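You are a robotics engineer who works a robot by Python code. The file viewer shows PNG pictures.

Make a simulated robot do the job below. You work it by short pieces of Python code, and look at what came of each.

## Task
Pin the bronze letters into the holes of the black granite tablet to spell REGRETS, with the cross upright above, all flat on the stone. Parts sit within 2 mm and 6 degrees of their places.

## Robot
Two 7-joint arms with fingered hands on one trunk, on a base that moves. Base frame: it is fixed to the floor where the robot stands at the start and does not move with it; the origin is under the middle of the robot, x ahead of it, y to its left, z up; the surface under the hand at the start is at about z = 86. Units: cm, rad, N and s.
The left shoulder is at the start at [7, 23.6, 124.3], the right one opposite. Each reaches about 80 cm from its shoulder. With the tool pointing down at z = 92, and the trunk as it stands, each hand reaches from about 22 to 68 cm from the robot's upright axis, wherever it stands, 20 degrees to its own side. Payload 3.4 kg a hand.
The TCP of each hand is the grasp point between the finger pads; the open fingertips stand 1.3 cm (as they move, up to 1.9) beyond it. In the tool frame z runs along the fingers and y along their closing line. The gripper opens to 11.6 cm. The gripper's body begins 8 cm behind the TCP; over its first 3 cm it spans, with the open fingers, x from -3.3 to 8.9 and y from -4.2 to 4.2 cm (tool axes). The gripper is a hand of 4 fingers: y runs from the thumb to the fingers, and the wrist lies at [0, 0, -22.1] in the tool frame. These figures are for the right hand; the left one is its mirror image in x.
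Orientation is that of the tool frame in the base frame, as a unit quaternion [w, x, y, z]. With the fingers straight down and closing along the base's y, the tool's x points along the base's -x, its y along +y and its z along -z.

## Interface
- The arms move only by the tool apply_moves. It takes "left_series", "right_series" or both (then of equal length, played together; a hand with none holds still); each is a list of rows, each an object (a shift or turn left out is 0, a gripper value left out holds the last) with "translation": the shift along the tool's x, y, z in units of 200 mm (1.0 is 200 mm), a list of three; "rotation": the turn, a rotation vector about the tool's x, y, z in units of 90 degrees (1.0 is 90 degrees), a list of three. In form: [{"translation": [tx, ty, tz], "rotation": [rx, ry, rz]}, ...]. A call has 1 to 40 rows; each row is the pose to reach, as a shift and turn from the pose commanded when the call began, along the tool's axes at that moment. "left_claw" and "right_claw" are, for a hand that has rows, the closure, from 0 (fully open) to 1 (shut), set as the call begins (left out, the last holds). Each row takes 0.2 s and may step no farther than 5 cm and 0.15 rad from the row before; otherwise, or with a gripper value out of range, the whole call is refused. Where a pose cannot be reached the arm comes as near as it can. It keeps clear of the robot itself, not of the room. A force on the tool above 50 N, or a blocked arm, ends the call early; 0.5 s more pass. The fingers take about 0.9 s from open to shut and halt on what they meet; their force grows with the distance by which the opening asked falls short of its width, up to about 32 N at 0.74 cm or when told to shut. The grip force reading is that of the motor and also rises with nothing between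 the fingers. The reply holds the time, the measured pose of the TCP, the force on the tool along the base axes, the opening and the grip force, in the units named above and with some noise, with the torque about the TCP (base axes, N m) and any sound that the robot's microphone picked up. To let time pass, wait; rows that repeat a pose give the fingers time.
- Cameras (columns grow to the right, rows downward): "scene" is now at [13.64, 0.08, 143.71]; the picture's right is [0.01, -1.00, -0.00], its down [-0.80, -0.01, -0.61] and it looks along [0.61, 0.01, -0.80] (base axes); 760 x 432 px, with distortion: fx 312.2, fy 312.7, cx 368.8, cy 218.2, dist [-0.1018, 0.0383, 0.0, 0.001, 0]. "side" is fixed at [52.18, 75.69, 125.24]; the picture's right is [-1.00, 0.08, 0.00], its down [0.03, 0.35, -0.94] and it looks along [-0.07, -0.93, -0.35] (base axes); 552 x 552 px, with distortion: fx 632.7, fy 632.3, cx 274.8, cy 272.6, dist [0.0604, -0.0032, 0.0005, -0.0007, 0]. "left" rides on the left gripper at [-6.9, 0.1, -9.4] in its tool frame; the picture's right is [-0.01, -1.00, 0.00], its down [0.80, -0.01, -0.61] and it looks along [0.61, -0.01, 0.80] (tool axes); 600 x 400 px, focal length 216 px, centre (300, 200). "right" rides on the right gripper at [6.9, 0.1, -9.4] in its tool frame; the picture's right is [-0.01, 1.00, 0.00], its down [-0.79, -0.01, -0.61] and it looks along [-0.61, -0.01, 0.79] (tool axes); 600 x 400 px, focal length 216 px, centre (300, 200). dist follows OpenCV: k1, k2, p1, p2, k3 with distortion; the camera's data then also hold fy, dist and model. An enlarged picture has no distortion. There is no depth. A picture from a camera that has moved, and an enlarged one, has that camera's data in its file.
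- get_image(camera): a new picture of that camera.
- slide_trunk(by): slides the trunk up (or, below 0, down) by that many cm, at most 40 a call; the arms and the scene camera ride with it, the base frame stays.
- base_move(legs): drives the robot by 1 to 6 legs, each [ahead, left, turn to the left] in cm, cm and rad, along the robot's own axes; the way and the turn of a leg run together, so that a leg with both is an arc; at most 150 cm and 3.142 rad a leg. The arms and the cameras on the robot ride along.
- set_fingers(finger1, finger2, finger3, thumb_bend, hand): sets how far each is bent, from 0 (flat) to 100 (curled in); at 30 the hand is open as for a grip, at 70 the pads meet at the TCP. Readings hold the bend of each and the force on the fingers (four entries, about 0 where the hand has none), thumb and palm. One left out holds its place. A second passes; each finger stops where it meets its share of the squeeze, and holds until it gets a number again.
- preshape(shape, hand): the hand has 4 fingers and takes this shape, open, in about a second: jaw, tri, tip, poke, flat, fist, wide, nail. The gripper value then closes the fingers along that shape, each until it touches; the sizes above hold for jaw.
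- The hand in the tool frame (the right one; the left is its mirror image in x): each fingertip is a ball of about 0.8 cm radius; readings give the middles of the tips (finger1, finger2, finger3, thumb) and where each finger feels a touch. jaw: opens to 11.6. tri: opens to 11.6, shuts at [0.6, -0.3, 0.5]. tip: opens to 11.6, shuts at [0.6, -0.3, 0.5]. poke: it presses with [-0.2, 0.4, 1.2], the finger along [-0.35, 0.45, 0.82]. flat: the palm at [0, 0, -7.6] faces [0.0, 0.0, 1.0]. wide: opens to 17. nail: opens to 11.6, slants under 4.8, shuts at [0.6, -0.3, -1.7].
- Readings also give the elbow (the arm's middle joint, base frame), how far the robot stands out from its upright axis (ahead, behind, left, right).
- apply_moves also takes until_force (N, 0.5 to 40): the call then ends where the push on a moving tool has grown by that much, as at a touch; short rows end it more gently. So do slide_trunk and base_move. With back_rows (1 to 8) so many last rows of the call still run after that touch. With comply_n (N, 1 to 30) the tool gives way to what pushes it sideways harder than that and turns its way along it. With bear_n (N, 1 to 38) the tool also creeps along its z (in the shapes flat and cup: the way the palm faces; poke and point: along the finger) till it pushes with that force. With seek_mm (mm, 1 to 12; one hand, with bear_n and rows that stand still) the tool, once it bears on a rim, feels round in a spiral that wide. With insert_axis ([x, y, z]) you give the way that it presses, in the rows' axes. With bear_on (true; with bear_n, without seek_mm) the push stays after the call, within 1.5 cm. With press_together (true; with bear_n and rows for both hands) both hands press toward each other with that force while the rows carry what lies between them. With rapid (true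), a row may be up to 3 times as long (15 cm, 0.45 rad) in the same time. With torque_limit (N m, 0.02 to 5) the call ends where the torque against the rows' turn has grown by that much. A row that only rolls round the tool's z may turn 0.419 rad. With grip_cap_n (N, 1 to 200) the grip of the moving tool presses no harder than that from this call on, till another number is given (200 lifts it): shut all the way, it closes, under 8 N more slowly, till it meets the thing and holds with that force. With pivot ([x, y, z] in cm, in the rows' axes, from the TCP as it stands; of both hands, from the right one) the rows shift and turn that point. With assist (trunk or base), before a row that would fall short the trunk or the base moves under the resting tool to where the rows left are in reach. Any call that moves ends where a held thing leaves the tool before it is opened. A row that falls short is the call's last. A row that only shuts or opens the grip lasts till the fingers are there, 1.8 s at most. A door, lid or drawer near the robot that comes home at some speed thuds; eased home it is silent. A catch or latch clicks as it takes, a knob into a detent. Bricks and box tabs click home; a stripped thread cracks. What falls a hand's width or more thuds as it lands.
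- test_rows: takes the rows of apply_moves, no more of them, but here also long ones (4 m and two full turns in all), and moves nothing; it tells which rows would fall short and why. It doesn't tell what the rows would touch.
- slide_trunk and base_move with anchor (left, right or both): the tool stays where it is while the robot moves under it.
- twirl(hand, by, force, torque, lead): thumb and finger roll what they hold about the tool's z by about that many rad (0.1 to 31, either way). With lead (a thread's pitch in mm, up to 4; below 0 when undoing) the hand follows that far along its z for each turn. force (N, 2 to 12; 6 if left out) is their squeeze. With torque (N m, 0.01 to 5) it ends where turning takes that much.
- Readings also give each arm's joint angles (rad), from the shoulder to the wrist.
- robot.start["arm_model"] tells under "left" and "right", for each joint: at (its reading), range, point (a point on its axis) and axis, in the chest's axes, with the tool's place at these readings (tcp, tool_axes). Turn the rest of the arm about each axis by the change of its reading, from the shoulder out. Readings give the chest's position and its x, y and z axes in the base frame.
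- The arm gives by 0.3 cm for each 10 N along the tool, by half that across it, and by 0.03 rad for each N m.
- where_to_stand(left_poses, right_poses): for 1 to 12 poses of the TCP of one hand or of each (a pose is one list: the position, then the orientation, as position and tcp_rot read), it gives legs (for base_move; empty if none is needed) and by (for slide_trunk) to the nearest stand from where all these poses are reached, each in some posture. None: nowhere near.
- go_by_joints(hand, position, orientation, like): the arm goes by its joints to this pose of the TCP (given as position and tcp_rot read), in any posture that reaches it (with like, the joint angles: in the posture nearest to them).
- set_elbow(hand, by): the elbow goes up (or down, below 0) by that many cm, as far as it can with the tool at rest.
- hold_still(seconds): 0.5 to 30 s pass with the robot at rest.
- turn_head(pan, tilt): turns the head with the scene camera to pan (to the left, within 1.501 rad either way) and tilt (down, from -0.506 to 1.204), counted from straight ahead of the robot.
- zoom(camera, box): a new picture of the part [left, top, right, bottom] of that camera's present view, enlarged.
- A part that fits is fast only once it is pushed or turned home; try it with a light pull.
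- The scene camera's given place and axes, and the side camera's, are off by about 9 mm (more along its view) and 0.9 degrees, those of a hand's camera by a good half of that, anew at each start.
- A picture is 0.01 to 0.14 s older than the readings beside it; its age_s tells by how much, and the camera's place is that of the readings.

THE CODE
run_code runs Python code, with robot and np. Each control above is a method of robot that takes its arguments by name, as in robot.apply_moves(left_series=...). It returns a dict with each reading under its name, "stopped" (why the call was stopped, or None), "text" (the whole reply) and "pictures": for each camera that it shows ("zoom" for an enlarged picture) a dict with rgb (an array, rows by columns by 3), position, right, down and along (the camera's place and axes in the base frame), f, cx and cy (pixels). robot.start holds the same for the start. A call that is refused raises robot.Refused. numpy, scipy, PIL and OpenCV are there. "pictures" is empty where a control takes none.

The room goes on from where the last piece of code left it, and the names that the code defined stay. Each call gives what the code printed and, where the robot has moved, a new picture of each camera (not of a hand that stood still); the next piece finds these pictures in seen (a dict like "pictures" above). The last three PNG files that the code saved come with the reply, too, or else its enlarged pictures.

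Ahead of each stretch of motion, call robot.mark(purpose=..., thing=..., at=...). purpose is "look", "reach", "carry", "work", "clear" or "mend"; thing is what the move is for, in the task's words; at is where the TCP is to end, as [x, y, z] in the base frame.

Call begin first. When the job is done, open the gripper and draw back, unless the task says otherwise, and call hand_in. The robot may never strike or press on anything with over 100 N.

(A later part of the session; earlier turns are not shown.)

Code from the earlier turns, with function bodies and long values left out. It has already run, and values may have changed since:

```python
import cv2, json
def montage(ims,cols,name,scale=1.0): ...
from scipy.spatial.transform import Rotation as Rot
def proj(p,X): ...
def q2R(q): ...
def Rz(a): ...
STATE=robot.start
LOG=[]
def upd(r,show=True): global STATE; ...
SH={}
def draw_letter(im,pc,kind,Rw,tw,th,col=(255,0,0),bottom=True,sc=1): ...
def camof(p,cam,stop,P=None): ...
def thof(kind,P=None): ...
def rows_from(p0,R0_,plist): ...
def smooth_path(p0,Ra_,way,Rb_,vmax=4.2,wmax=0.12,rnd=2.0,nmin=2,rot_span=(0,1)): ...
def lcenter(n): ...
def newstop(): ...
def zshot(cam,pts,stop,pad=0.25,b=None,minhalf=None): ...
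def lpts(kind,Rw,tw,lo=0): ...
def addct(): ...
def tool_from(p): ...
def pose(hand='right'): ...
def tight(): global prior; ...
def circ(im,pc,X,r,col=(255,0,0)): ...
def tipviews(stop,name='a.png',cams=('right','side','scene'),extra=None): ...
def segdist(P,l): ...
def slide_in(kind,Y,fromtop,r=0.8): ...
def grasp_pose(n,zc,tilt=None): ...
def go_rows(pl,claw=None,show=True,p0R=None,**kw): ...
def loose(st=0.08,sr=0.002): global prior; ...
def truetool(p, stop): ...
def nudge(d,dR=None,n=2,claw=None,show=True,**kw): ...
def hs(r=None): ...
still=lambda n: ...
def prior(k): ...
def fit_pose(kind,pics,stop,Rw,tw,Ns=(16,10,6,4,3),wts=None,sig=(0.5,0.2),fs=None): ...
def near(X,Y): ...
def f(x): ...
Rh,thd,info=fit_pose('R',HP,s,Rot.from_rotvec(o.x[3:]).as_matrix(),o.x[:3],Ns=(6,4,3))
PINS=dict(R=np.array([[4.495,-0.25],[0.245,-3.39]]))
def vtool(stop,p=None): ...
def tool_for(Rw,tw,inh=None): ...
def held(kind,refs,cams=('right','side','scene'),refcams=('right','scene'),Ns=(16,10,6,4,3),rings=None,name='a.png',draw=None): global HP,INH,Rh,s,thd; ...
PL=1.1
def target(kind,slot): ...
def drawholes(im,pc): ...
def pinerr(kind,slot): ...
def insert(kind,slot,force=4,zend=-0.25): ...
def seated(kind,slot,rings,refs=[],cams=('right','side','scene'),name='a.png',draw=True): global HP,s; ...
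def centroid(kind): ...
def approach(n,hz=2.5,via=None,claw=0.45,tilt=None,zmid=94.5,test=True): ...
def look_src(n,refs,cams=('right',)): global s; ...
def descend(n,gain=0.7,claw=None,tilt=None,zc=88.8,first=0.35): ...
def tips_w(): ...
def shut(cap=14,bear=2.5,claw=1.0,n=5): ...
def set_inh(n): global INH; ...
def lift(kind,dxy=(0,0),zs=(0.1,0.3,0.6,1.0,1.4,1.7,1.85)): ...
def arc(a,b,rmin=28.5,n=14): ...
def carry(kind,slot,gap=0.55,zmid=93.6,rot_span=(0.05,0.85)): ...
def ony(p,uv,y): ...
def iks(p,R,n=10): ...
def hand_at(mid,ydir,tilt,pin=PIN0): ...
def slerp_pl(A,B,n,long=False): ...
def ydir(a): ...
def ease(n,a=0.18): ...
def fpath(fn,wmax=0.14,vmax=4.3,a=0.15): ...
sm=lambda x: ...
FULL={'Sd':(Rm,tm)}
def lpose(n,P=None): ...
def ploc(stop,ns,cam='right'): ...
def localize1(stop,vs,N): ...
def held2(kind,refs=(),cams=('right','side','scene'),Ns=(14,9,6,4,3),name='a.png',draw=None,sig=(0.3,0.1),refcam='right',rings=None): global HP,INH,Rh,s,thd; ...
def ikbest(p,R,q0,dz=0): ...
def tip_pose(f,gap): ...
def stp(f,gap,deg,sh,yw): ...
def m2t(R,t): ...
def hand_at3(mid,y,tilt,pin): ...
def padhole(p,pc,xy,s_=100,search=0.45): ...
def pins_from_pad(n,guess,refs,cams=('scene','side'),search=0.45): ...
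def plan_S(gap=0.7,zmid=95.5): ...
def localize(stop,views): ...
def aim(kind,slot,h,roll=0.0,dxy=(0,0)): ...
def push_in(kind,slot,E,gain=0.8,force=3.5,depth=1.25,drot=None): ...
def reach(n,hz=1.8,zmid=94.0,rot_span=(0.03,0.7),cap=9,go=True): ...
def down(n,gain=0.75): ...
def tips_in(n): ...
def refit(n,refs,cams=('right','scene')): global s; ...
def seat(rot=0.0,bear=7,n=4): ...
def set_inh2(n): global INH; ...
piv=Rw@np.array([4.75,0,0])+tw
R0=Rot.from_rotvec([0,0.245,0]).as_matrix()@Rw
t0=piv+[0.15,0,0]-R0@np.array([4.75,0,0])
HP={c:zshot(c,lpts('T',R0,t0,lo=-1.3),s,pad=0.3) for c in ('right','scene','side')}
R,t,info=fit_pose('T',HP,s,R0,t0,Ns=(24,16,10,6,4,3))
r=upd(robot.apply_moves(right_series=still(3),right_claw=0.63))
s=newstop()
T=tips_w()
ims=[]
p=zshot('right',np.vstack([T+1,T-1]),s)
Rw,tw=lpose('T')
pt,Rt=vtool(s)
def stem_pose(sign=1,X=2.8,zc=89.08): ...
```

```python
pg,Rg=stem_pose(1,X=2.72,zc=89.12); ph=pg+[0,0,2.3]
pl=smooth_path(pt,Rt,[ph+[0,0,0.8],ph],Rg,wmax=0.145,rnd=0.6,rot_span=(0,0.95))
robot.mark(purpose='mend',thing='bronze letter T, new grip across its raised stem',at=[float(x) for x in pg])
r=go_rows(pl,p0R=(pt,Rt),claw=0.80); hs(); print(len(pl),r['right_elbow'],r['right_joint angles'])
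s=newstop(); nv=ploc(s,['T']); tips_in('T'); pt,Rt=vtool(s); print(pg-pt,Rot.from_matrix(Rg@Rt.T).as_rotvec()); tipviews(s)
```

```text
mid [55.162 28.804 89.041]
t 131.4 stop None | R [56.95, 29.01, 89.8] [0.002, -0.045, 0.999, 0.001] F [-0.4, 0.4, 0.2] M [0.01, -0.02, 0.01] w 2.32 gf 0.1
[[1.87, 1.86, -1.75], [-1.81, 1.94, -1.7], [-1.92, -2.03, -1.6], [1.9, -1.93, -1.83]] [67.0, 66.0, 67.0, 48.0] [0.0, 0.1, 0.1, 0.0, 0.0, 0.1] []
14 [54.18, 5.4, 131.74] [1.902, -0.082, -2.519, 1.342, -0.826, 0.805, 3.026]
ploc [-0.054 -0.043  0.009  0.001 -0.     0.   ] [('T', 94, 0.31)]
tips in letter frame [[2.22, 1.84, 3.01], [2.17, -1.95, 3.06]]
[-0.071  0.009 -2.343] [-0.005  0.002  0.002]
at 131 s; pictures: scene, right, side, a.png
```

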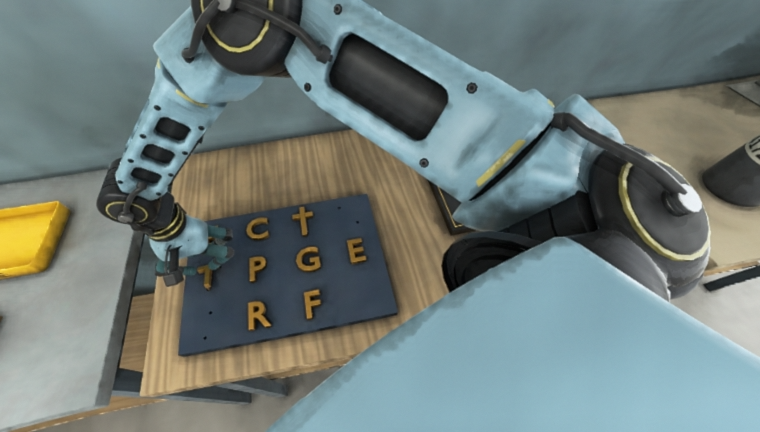

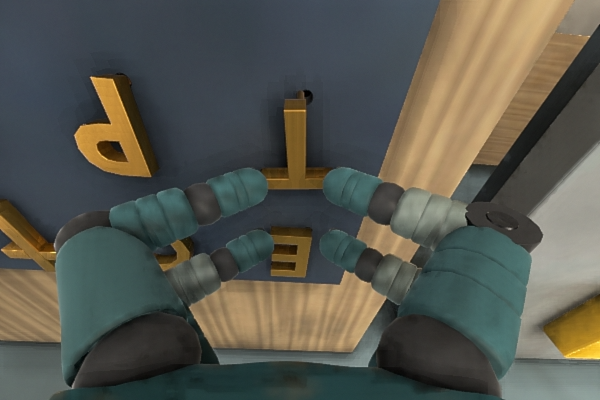

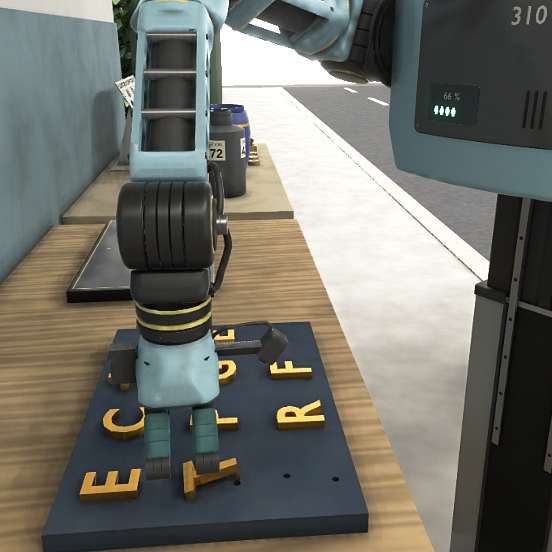

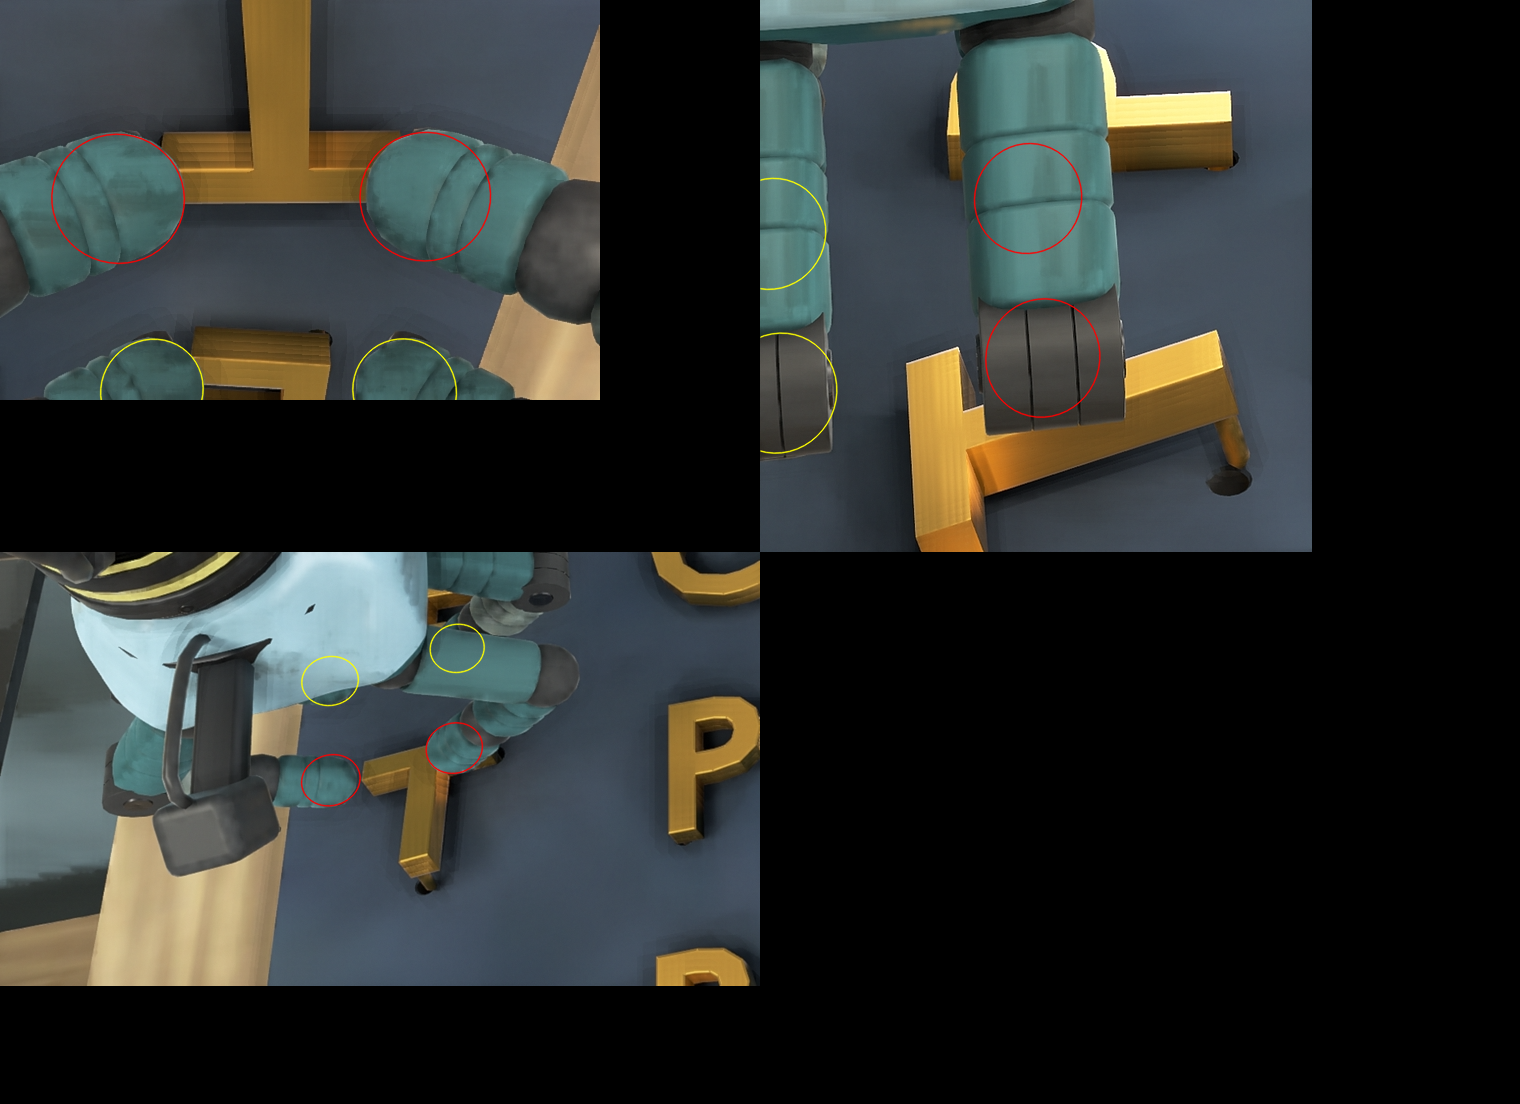

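```python
pin=np.array([1.89,0,-1.76]); m=Rw@np.array([2.72,0,0.58])+tw; m[2]=89.0
Rg2=Rg@Rot.from_rotvec([0,-0.035,0]).as_matrix(); print('idle dz',(Rg2@np.array([-3.78,0,0]))[2])
pg2=m-Rg2@pin; h=pt[2]-pg2[2]; rv=Rot.from_matrix(Rg2@Rt.T).as_rotvec()
pl=[]
for i,hh in enumerate([h-0.25,h-0.7,h-1.15,0.75,0.45,0.25,0.12,0.04,-0.03]):
    f_=min(1,(i+1)/3); pl.append((np.r_[pt[:2]+(pg2-pt)[:2]*f_*0.9,pg2[2]+hh],Rot.from_rotvec(rv*f_).as_matrix()@Rt))
r=go_rows(pl,p0R=(pt,Rt),until_force=2.0); hs()
s=newstop(); nv=ploc(s,['T']); tips_in('T'); print(tips_w().round(2)); tipviews(s)
```

```text
idle dz 0.1322729904043908
t 133.3 stop None | R [57.23, 29.27, 87.52] [0.012, -0.052, 0.999, -0.003] F [-0.4, -0.5, -0.4] M [-0.01, 0.0, -0.02] w 2.32 gf 0.1
[[1.87, 1.86, -1.75], [-1.81, 1.94, -1.7], [-1.92, -2.03, -1.6], [1.88, -1.99, -1.78]] [67.0, 66.0, 67.0, 48.0] [0.0, 0.0, 0.0, 0.0, 0.5, 0.0] ['right_touch: [-, -, -, [1.27, -1.49, -1.58]]']
ploc [-0.075  0.15   0.091 -0.    -0.    -0.   ] [('T', 82, 0.67)]
tips in letter frame [[2.88, 1.99, 0.89], [2.88, -1.86, 0.95]]
[[55.2  30.8  89.3 ]
 [58.86 31.25 89.33]
 [59.37 27.32 89.26]
 [55.58 26.97 89.36]]
at 133 s; pictures: scene, right, side, a.png
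```

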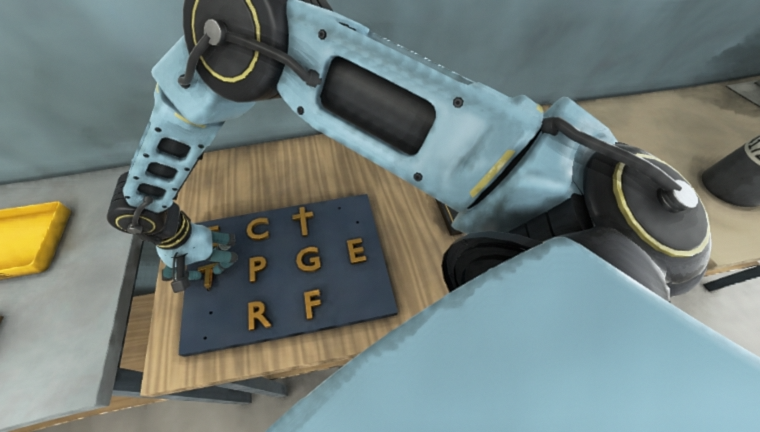

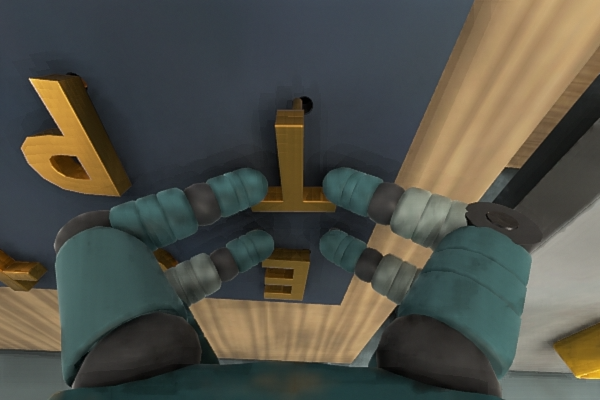

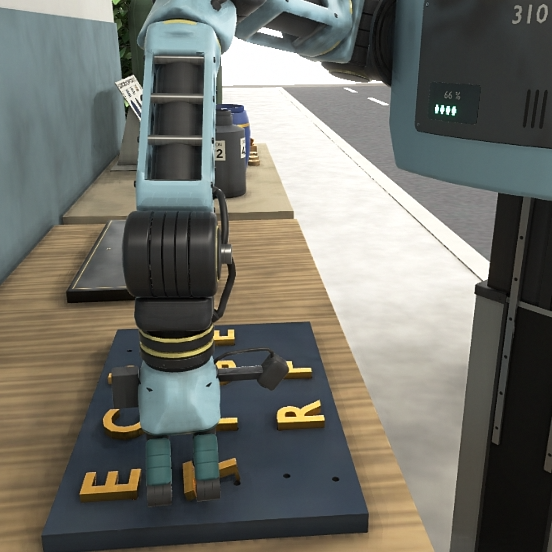

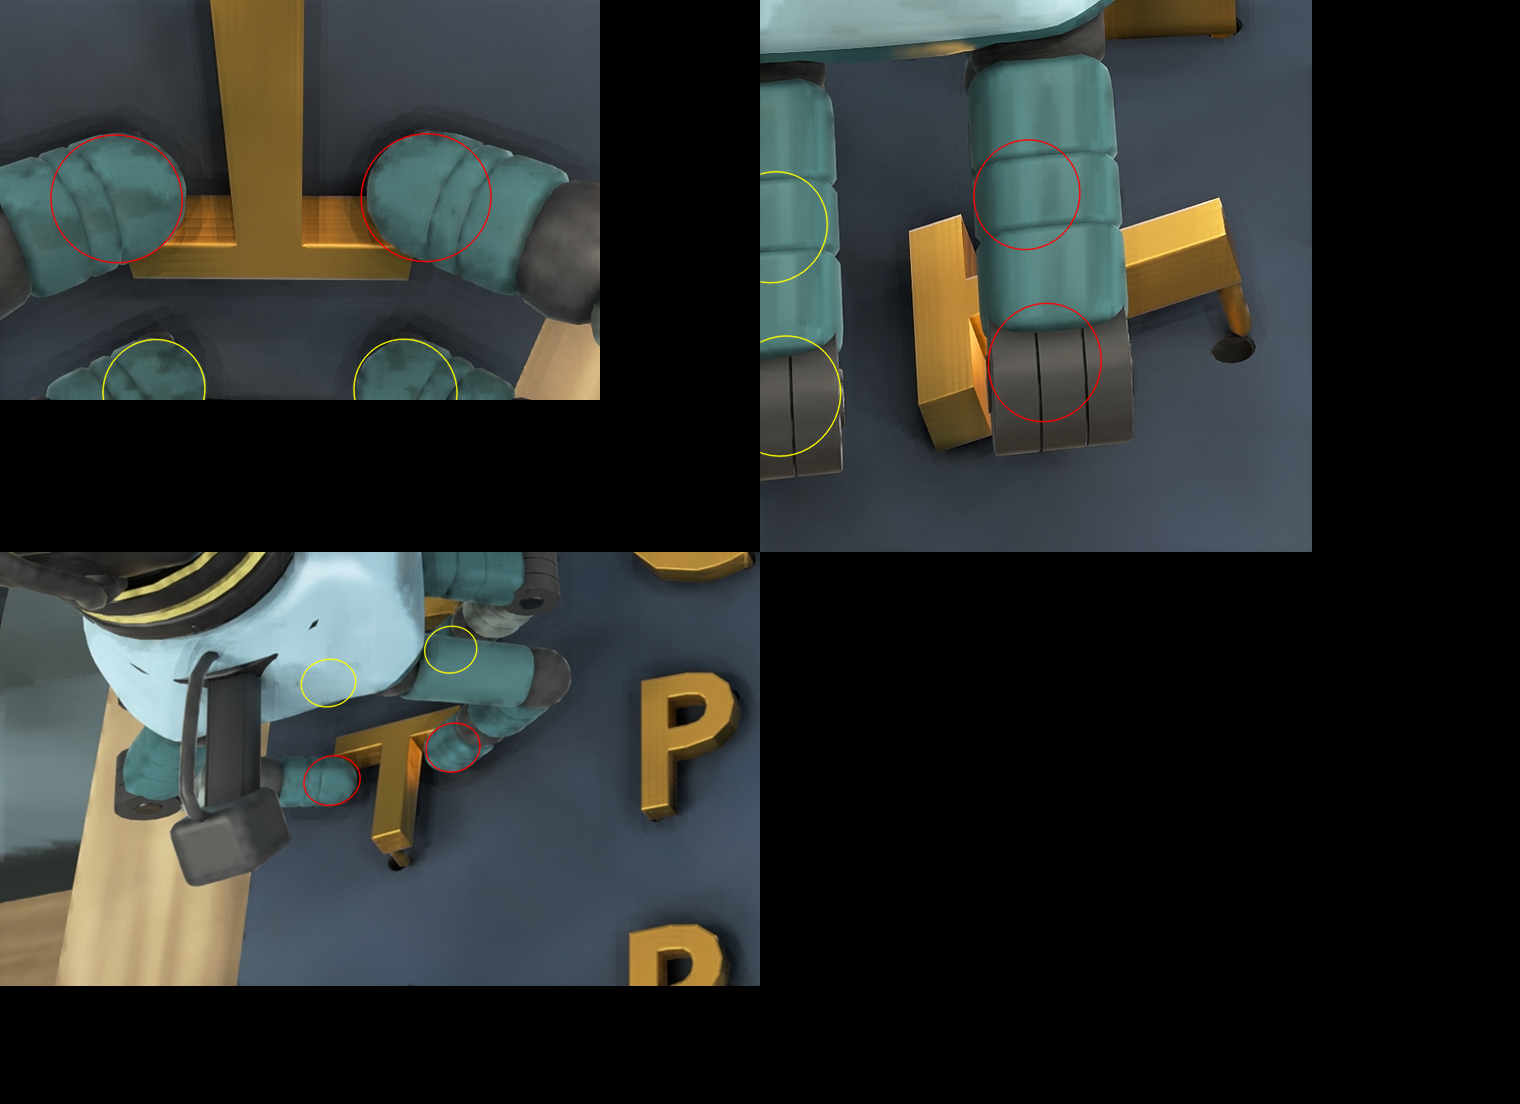

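```python
s=newstop(); ploc(s,['Ea']); ploc(s,['G','X','Rb','Eb'],'scene')
Rw,tw=lpose('T')
HP={c:zshot(c,lpts('T',Rw,tw,lo=-1.3),s,pad=0.3) for c in ('right','scene','side')}
R,t,info=fit_pose('T',{c:HP[c] for c in('scene','side')},s,Rw,tw,Ns=(10,6,4,3)); print(t,t-tw,Rot.from_matrix(R).as_rotvec(),info)
FULL['T']=(R,t); nv=ploc(s,['T','Ea'])
R,t,info=fit_pose('T',HP,s,R,t,Ns=(10,6,4,3)); print(t,t-tw,Rot.from_matrix(R).as_rotvec(),info); FULL['T']=(R,t)
tips_in('T'); print(tips_w().round(2)); print(vtool(s)[0],pg2,Rot.from_matrix(Rg2@vtool(s)[1].T).as_rotvec(),STATE['right_joint angles'])
ims=[]
for c in HP:
    pc=camof(HP[c],c,s); im=draw_letter(np.array(HP[c]['rgb']).astype(np.uint8).copy(),pc,'T',R,t,thof('T')); ims.append(im)
montage(ims,2,'a.png')
```

```text
ploc [-0.049  0.133  0.07  -0.    -0.    -0.   ] [('Ea', 119, 0.58)]
ploc [ 0.013 -0.003  0.007 -0.     0.001  0.001] [('G', 167, 0.09), ('X', 120, 0.11), ('Rb', 151, 0.28), ('Eb', 150, 0.1)]
[52.409 28.554 89.139] [0.014 0.017 0.008] [-0.012  0.241  0.095] {'scene': (116, 0.47), 'side': (71, 0.11)}
ploc [-0.067  0.175  0.136  0.001  0.001 -0.001] [('T', 81, 0.3), ('Ea', 119, 0.55)]
[52.407 28.555 89.138] [0.012 0.018 0.007] [-0.013  0.24   0.095] {'right': (83, 0.21), 'scene': (118, 0.46), 'side': (71, 0.23)}
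tips in letter frame [[2.91, 1.98, 0.86], [2.92, -1.87, 0.91]]
[[55.24 30.82 89.28]
 [58.89 31.28 89.31]
 [59.41 27.34 89.23]
 [55.62 26.99 89.33]]
[57.327 29.155 87.579] [57.104 28.99  87.307] [ 0.007 -0.014 -0.007] [1.854, -0.134, -2.571, 1.286, -0.81, 0.771, 3.012]
at 133 s; pictures: a.png
```

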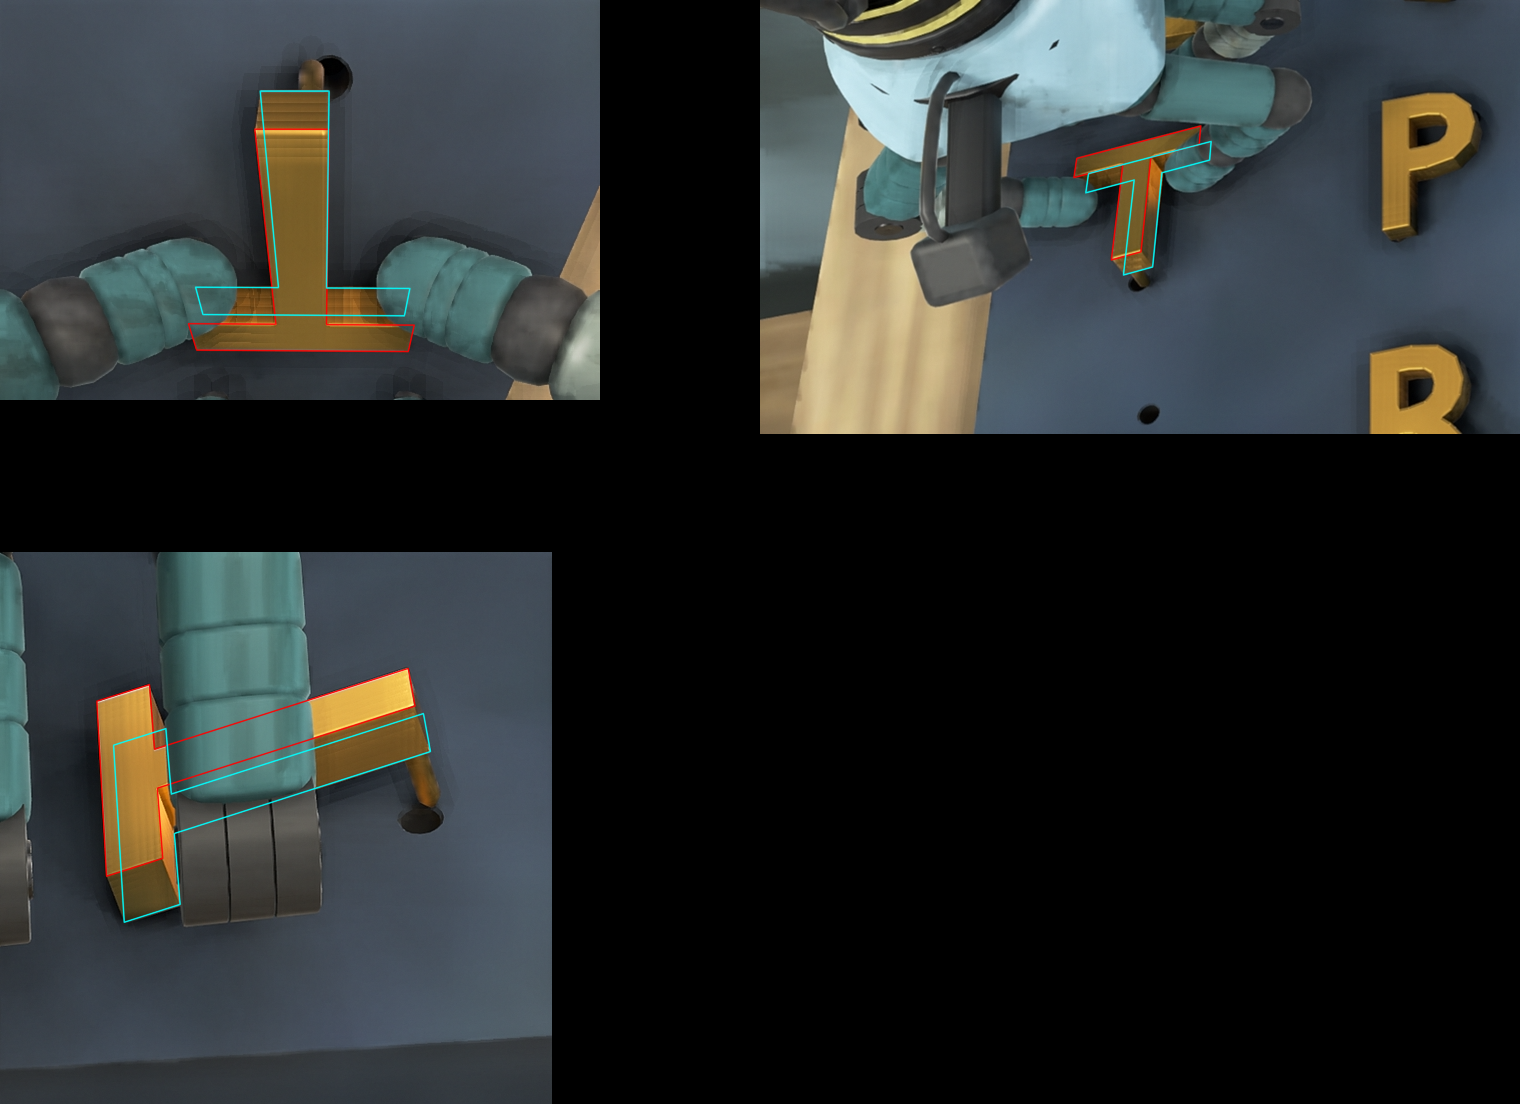

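```python
print(STATE['text'][:1200])
Rw,tw=lpose('T'); pt,Rt=vtool(s)
m=Rw@np.array([2.35,0,0.5])+tw; print(m); m[2]=89.02
Rg3=Rz(0.06)@Rg2; pg3=m-Rg3@pin
print(pg3-pt,pg3-pg2)
print(robot.test_rows(right_series=rows_from(pg2,Rg2,[(pg3,Rg3)]))['text'])
```

```text
time: 133.3
left_position: [25.79, 48.13, 109.88]
left_tcp_rot: [-0.002, -0.298, 0.955, -0.001]
left_contact_force: [0.4, -0.5, 0.6]
left_moment: [0.0, -0.03, 0.0]
left_grip_width: 11.59
left_gripper_force: 0.1
left_shape: jaw
left_bend: [30.0, 30.0, 30.0, 30.0]
left_finger forces: [0.1, 0.0, 0.0, 0.0, 0.0, 0.0]
left_fingertips: [[-1.92, 6.59, 0.56], [1.9, 6.55, 0.55], [1.88, -6.62, 0.46], [-1.85, -6.67, 0.47]]
left_joint angles: [1.714, 1.503, -1.454, 2.29, -1.391, 1.759, -0.766]
left_elbow: [-3.89, 51.02, 125.99]
right_position: [57.23, 29.27, 87.52]
right_tcp_rot: [0.012, -0.052, 0.999, -0.003]
right_contact_force: [-0.4, -0.5, -0.4]
right_moment: [-0.01, 0.0, -0.02]
right_grip_width: 2.32
right_gripper_force: 0.1
right_shape: nail
right_bend: [67.0, 66.0, 67.0, 48.0]
right_finger forces: [0.0, 0.0, 0.0, 0.0, 0.5, 0.0]
right_fingertips: [[1.87, 1.86, -1.75], [-1.81, 1.94, -1.7], [-1.92, -2.03, -1.6], [1.88, -1.99, -1.78]]
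right_touch: [-, -, -, [1.27, -1.49, -1.58]]
right_joint angles: [1.854, -0.134, -2.571, 1.286, -0.81, 0.771, 3.012]
right_elbow: [53.09, 6.23, 130.5]
right hand out of reach, approached as far as the arm can: row 7 (row 7: joint 3, 7 at its end (1 is at the sh
[54.798 28.784 89.065]
[-0.603 -0.068 -0.251] [-0.379  0.097  0.02 ]
every row is in reach
right fingertips at the last pose, as now bent (base frame): [[54.5, 30.8, 89.3], [58.3, 31.5, 89.4], [58.9, 27.6, 89.4], [55.2, 27.0, 89.3]]
at 133 s; pictures: scene, side
```

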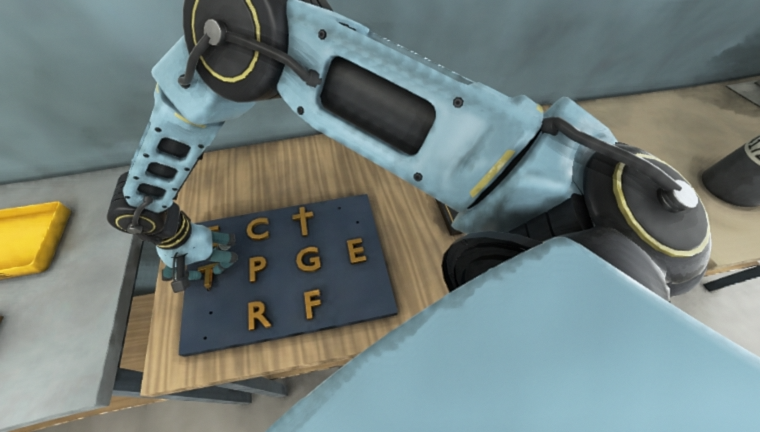

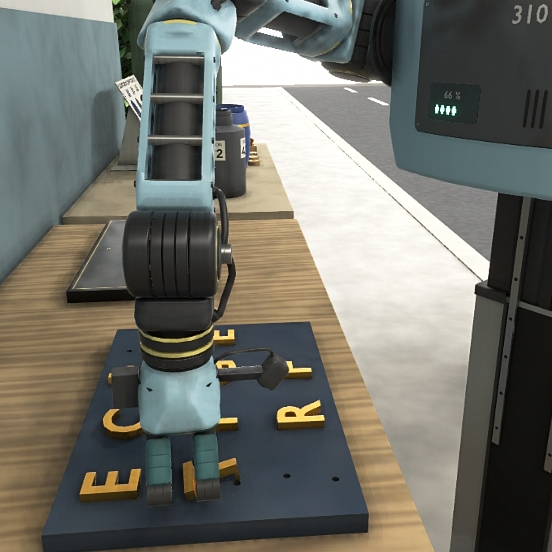

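```python
print(STATE['text'][1150:])
pt,Rt=vtool(s)
pl=[(np.r_[pg3[:2],pt[2]-0.05],Rg3),(pg3+[0,0,0.08],Rg3),(pg3,Rg3)]
pl=[(pt+(pl[0][0]-pt)*0.6,Rg3)]+pl
robot.mark(purpose='reach',thing='bronze letter T, across its stem',at=[float(x) for x in pg3])
r=go_rows(pl,p0R=(pt,Rt),until_force=2.0); hs(); print(r['right_joint angles'],'out of reach' in r['text'])
s=newstop(); nv=ploc(s,['T']); tips_in('T'); print(tips_w().round(2))
```

```text
ow 7 (row 7: joint 3, 7 at its end (1 is at the shoulder); short by 0.3 cm and 0.017 rad)
right joints allow a turn about the tool's z of: [0.0, -6.109]
trunk travel left (down, up): [-75.5, 18.5]
robot x, y, heading: [15.36, 2.81, 0.606]
stands out: [55.5, 26.3, 57.4, 29.3]
chest position: [15.57, 2.98, 124.97]
chest axes: [[0.8219, 0.5697, -0.0024], [-0.5697, 0.8219, -0.0015], [0.0012, 0.0026, 1.0]]
head pan, tilt: [-0.801, 0.998]
t 134.4 stop None | R [56.53, 29.14, 87.41] [0.017, -0.079, 0.997, -0.001] F [0.1, -0.7, 0.6] M [-0.01, 0.01, -0.01] w 2.31 gf 0.1
[[1.87, 1.86, -1.75], [-1.81, 1.94, -1.7], [-1.92, -2.03, -1.6], [1.89, -2.04, -1.66]] [67.0, 66.0, 67.0, 48.0] [0.0, 0.0, 0.1, 0.0, 0.1, 0.1] []
[1.864, -0.143, -2.573, 1.319, -0.833, 0.744, 2.997] False
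ploc [ 0.011  0.037 -0.017 -0.    -0.     0.   ] [('T', 112, 0.44)]
tips in letter frame [[2.25, 1.91, 0.5], [2.5, -1.98, 0.45]]
[[54.51 30.68 89.08]
 [58.13 31.34 89.15]
 [58.88 27.44 89.04]
 [55.12 26.83 88.99]]
at 134 s; pictures: scene, right, side, 933_zoom.png
```

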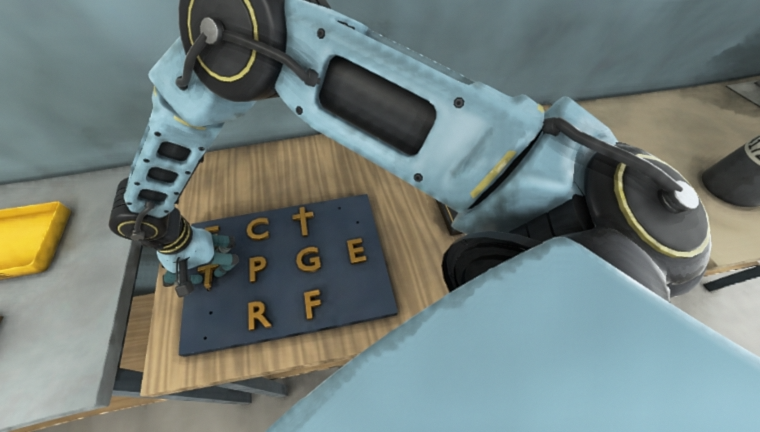

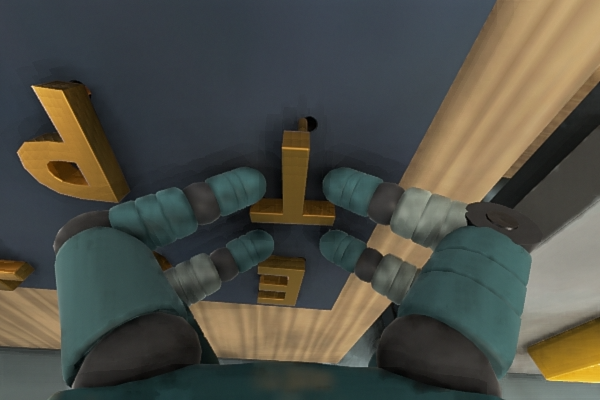

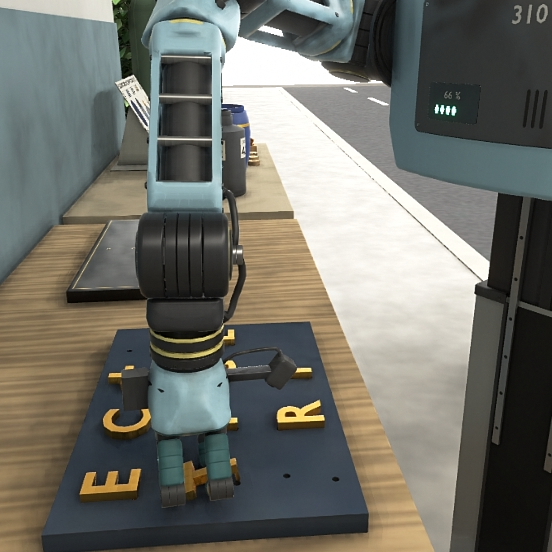

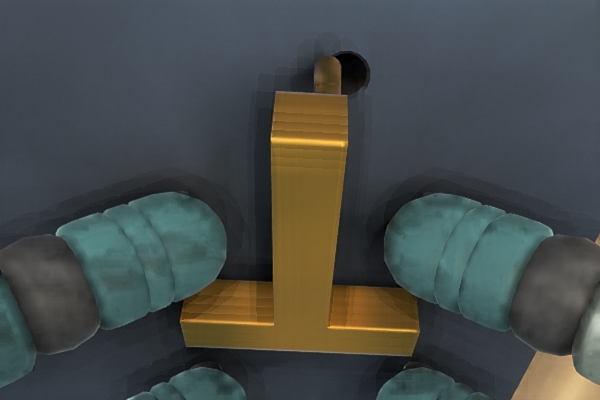

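```python
set_inh2('T')
r=upd(robot.apply_moves(right_series=still(3),right_claw=1.0,grip_cap_n=8)); hs()
nv=held2('T',refs=['Ea'],cams=('right','scene','side'),Ns=(14,9,6,4,3))
```

```text
t 135.9 stop None | R [56.5, 29.16, 87.39] [0.017, -0.079, 0.997, -0.001] F [-0.3, 0.9, 0.3] M [0.0, 0.02, -0.04] w 0.43 gf 3.4
[[1.9, 1.01, -1.78], [-1.95, 0.71, -1.9], [-1.88, -0.7, -1.82], [1.92, -1.02, -1.83]] [74.0, 76.0, 76.0, 48.0] [3.6, 0.0, 0.1, 0.0, 3.2, 0.0] ['right_touch: [[1.93, 0.37, -1.87], -, -, [1.57, -0.58, -1.76]]']
ploc [ 0.005  0.031 -0.012 -0.    -0.     0.   ] [('Ea', 119, 0.4)]
letter [52.371 28.697 88.361] rv [-0.002  0.074  0.042] {'right': (70, 0.47), 'scene': (89, 0.75), 'side': (64, 0.27)} 
 slip in hand [ 0.011 -0.036  0.225] [ 0.016 -0.165  0.052] tool [56.684 29.159 87.365]
 tips in letter frame [[2.21, 1.05, 0.89], [2.42, -0.97, 0.95]]
at 136 s; pictures: scene, right, side, a.png
```

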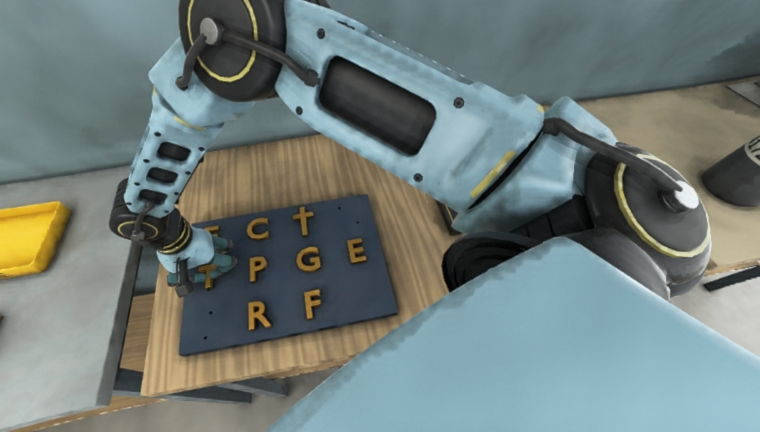

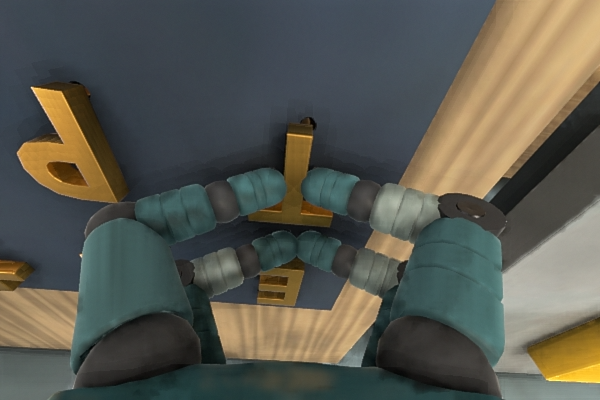

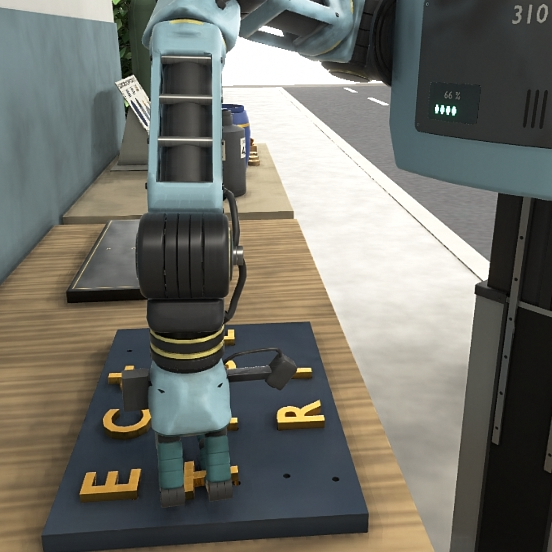

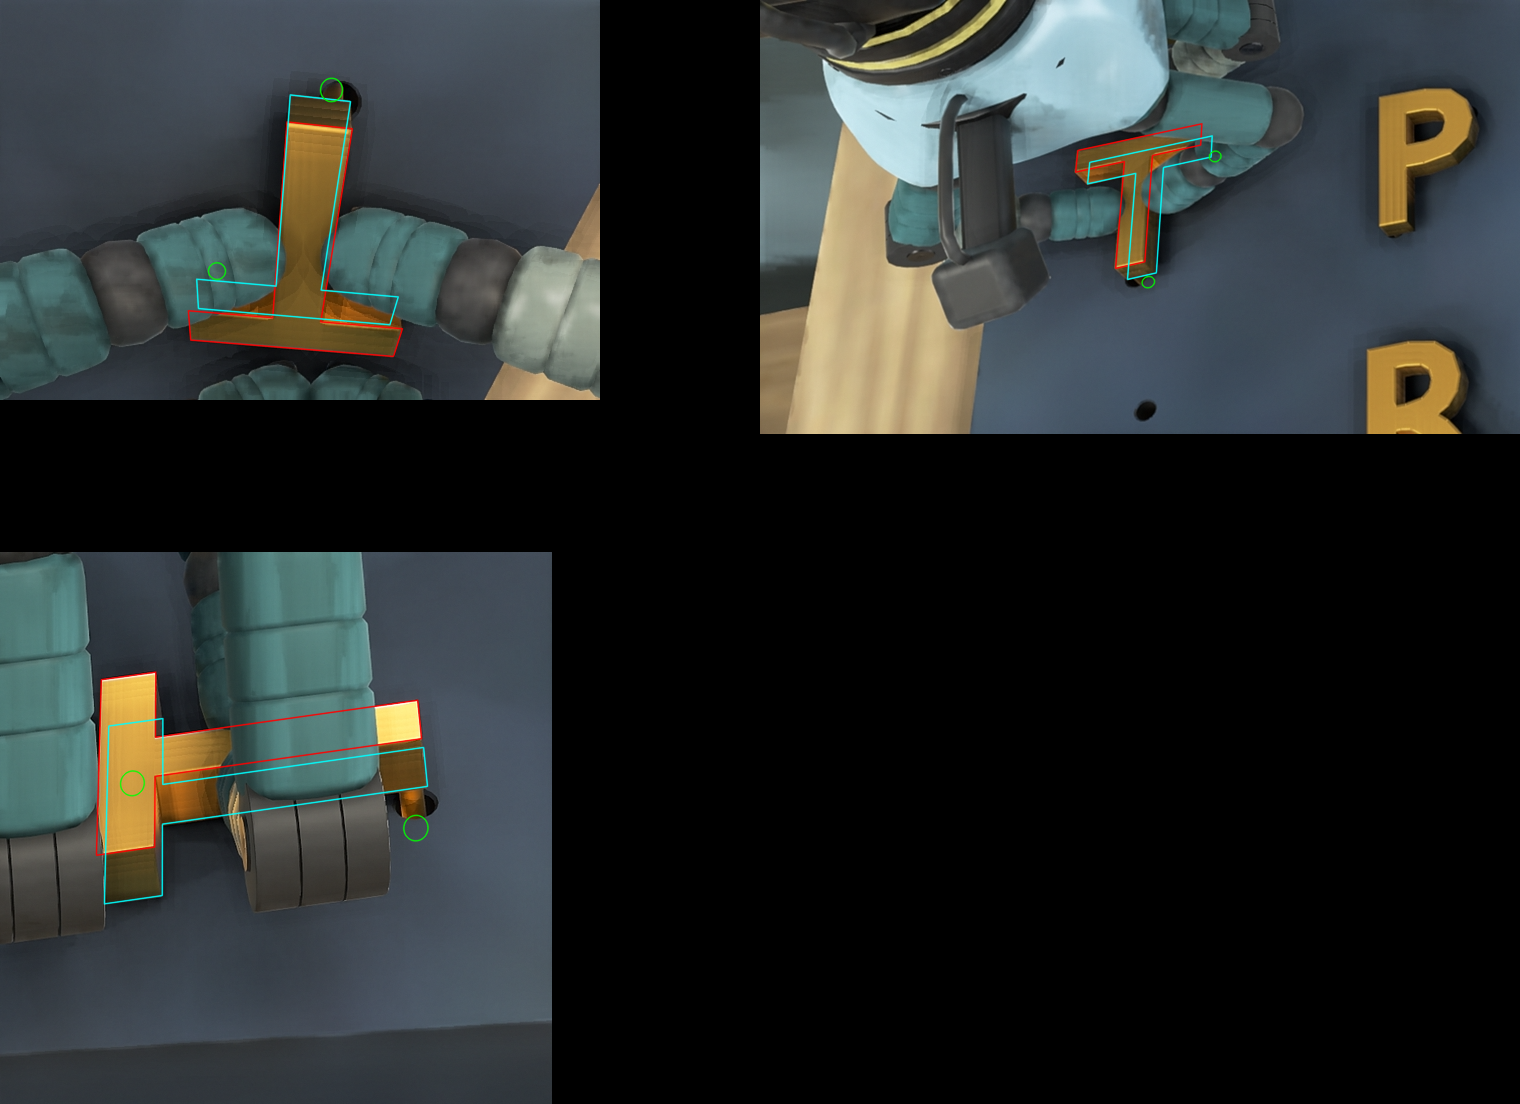

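```python
pt,Rt=vtool(s); Rold,told=FULL['T']
mouth=Rold@np.array([4.5,-1.76,-0.06])+told; print('mouth',mouth,'now',Rh@np.array([4.5,-1.76,-0.03])+thd)
def Tstate(pitch,yaw,dz):
    R=Rz(yaw)@Rot.from_rotvec([0,pitch,0]).as_matrix(); t=mouth-R@np.array([4.5,-1.76,-0.06]); t[2]+=88.0+dz-(R@np.array([4.75,0,0])+t)[2]; return R,t
seq=[(0.13,0.042,0.04),(0.21,0.042,0.08),(0.268,0.05,0.13),(0.268,0.13,0.13),(0.262,0.2,0.08)]
pl=[tool_for(*Tstate(*q)) for q in seq]
Tp=np.array(STATE['right_fingertips'])
for (p,R),q in zip(pl,seq):
    Rl,tl=Tstate(*q); print((p-pt).round(2),(Tp@R.T+p)[:,2].round(2),'foot pin',(Rl@np.r_[PINS['T'][1],-PL]+tl).round(2))
print(robot.test_rows(right_series=rows_from(pt,Rt,pl))['text'])
```

```text
mouth [56.912 27.217 88.013] now [56.927 27.128 87.999]
[-0.05  0.09  0.06] [89.25 89.28 89.19 89.29] foot pin [52.48 28.99 87.53]
[-0.09  0.09  0.13] [89.48 89.2  89.1  89.5 ] foot pin [52.46 28.99 87.94]
[-0.14  0.08  0.21] [89.66 89.16 89.06 89.66] foot pin [52.45 28.96 88.26]
[-0.3   0.05  0.21] [89.66 89.16 89.06 89.66] foot pin [52.32 28.59 88.26]
[-0.44  0.01  0.16] [89.6  89.12 89.02 89.6 ] foot pin [52.24 28.27 88.18]
every row is in reach
right fingertips at the last pose, as now bent (base frame): [[54.3, 29.5, 89.6], [57.9, 30.4, 89.0], [58.4, 29.1, 89.0], [54.9, 27.5, 89.5]]
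at 136 s; pictures: scene, side
```

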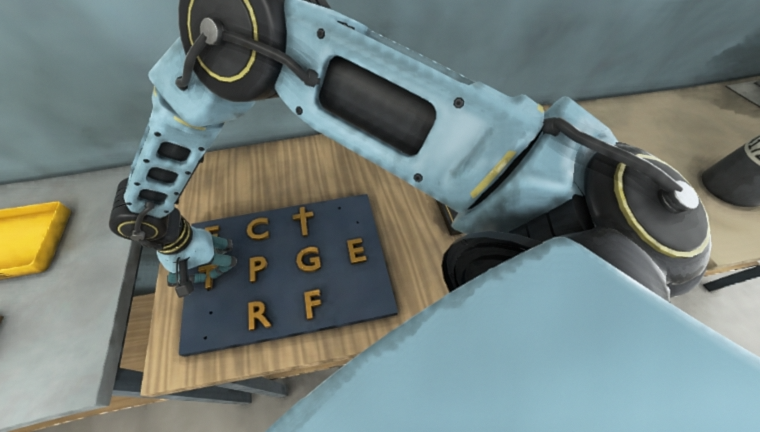

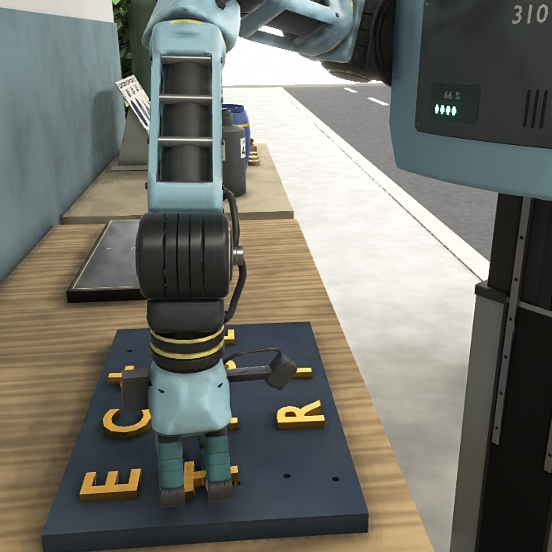

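```python
seq=[(0.13,0.042,0.05),(0.21,0.042,0.10),(0.268,0.045,0.15),(0.268,0.06,0.16),(0.268,0.13,0.16),(0.264,0.2,0.14)]
pl=[tool_for(*Tstate(*q)) for q in seq]
robot.mark(purpose='mend',thing='bronze letter T, foot propped on the pad for a deeper grip',at=[float(x) for x in pl[-1][0]])
r=go_rows(pl,p0R=(pt,Rt),grip_cap_n=4); hs(); print(r['right_joint angles'],'out of reach' in r['text'])
nv=held2('T',refs=['Ea'],cams=('right','scene','side'),Ns=(14,9,6,4,3))
print([(Rh@np.r_[p,-PL]+thd).round(2) for p in PINS['T']])
```

```text
t 137.5 stop None | R [56.15, 29.21, 87.55] [-0.078, -0.155, 0.985, -0.003] F [-0.9, 0.5, -0.3] M [-0.02, 0.02, -0.02] w 0.43 gf 3.6
[[1.9, 1.01, -1.78], [-1.95, 0.71, -1.9], [-1.88, -0.7, -1.82], [1.92, -1.02, -1.83]] [74.0, 76.0, 76.0, 48.0] [3.4, 0.0, 0.0, 0.0, 3.6, 0.0] ['right_touch: [[1.84, 0.42, -1.8], -, -, [1.78, -0.46, -1.72]]']
[1.71, -0.005, -2.379, 1.161, -0.84, 0.967, 2.676] False
ploc [-0.116  0.103  0.021  0.    -0.001  0.001] [('Ea', 114, 0.61)]
letter [52.276 27.902 89.512] rv [-0.037  0.315  0.235] {'right': (51, 0.32), 'scene': (55, 0.83), 'side': (35, 0.41)} 
 slip in hand [0.045 0.002 0.033] [-0.001  0.05  -0.041] tool [56.202 29.098 87.575]
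 tips in letter frame [[2.27, 1.09, 0.89], [2.4, -0.94, 0.95]]
[array([56.51, 27.11, 87.07]), array([52.13, 28.07, 88.39])]
at 138 s; pictures: scene, right, side, a.png
```

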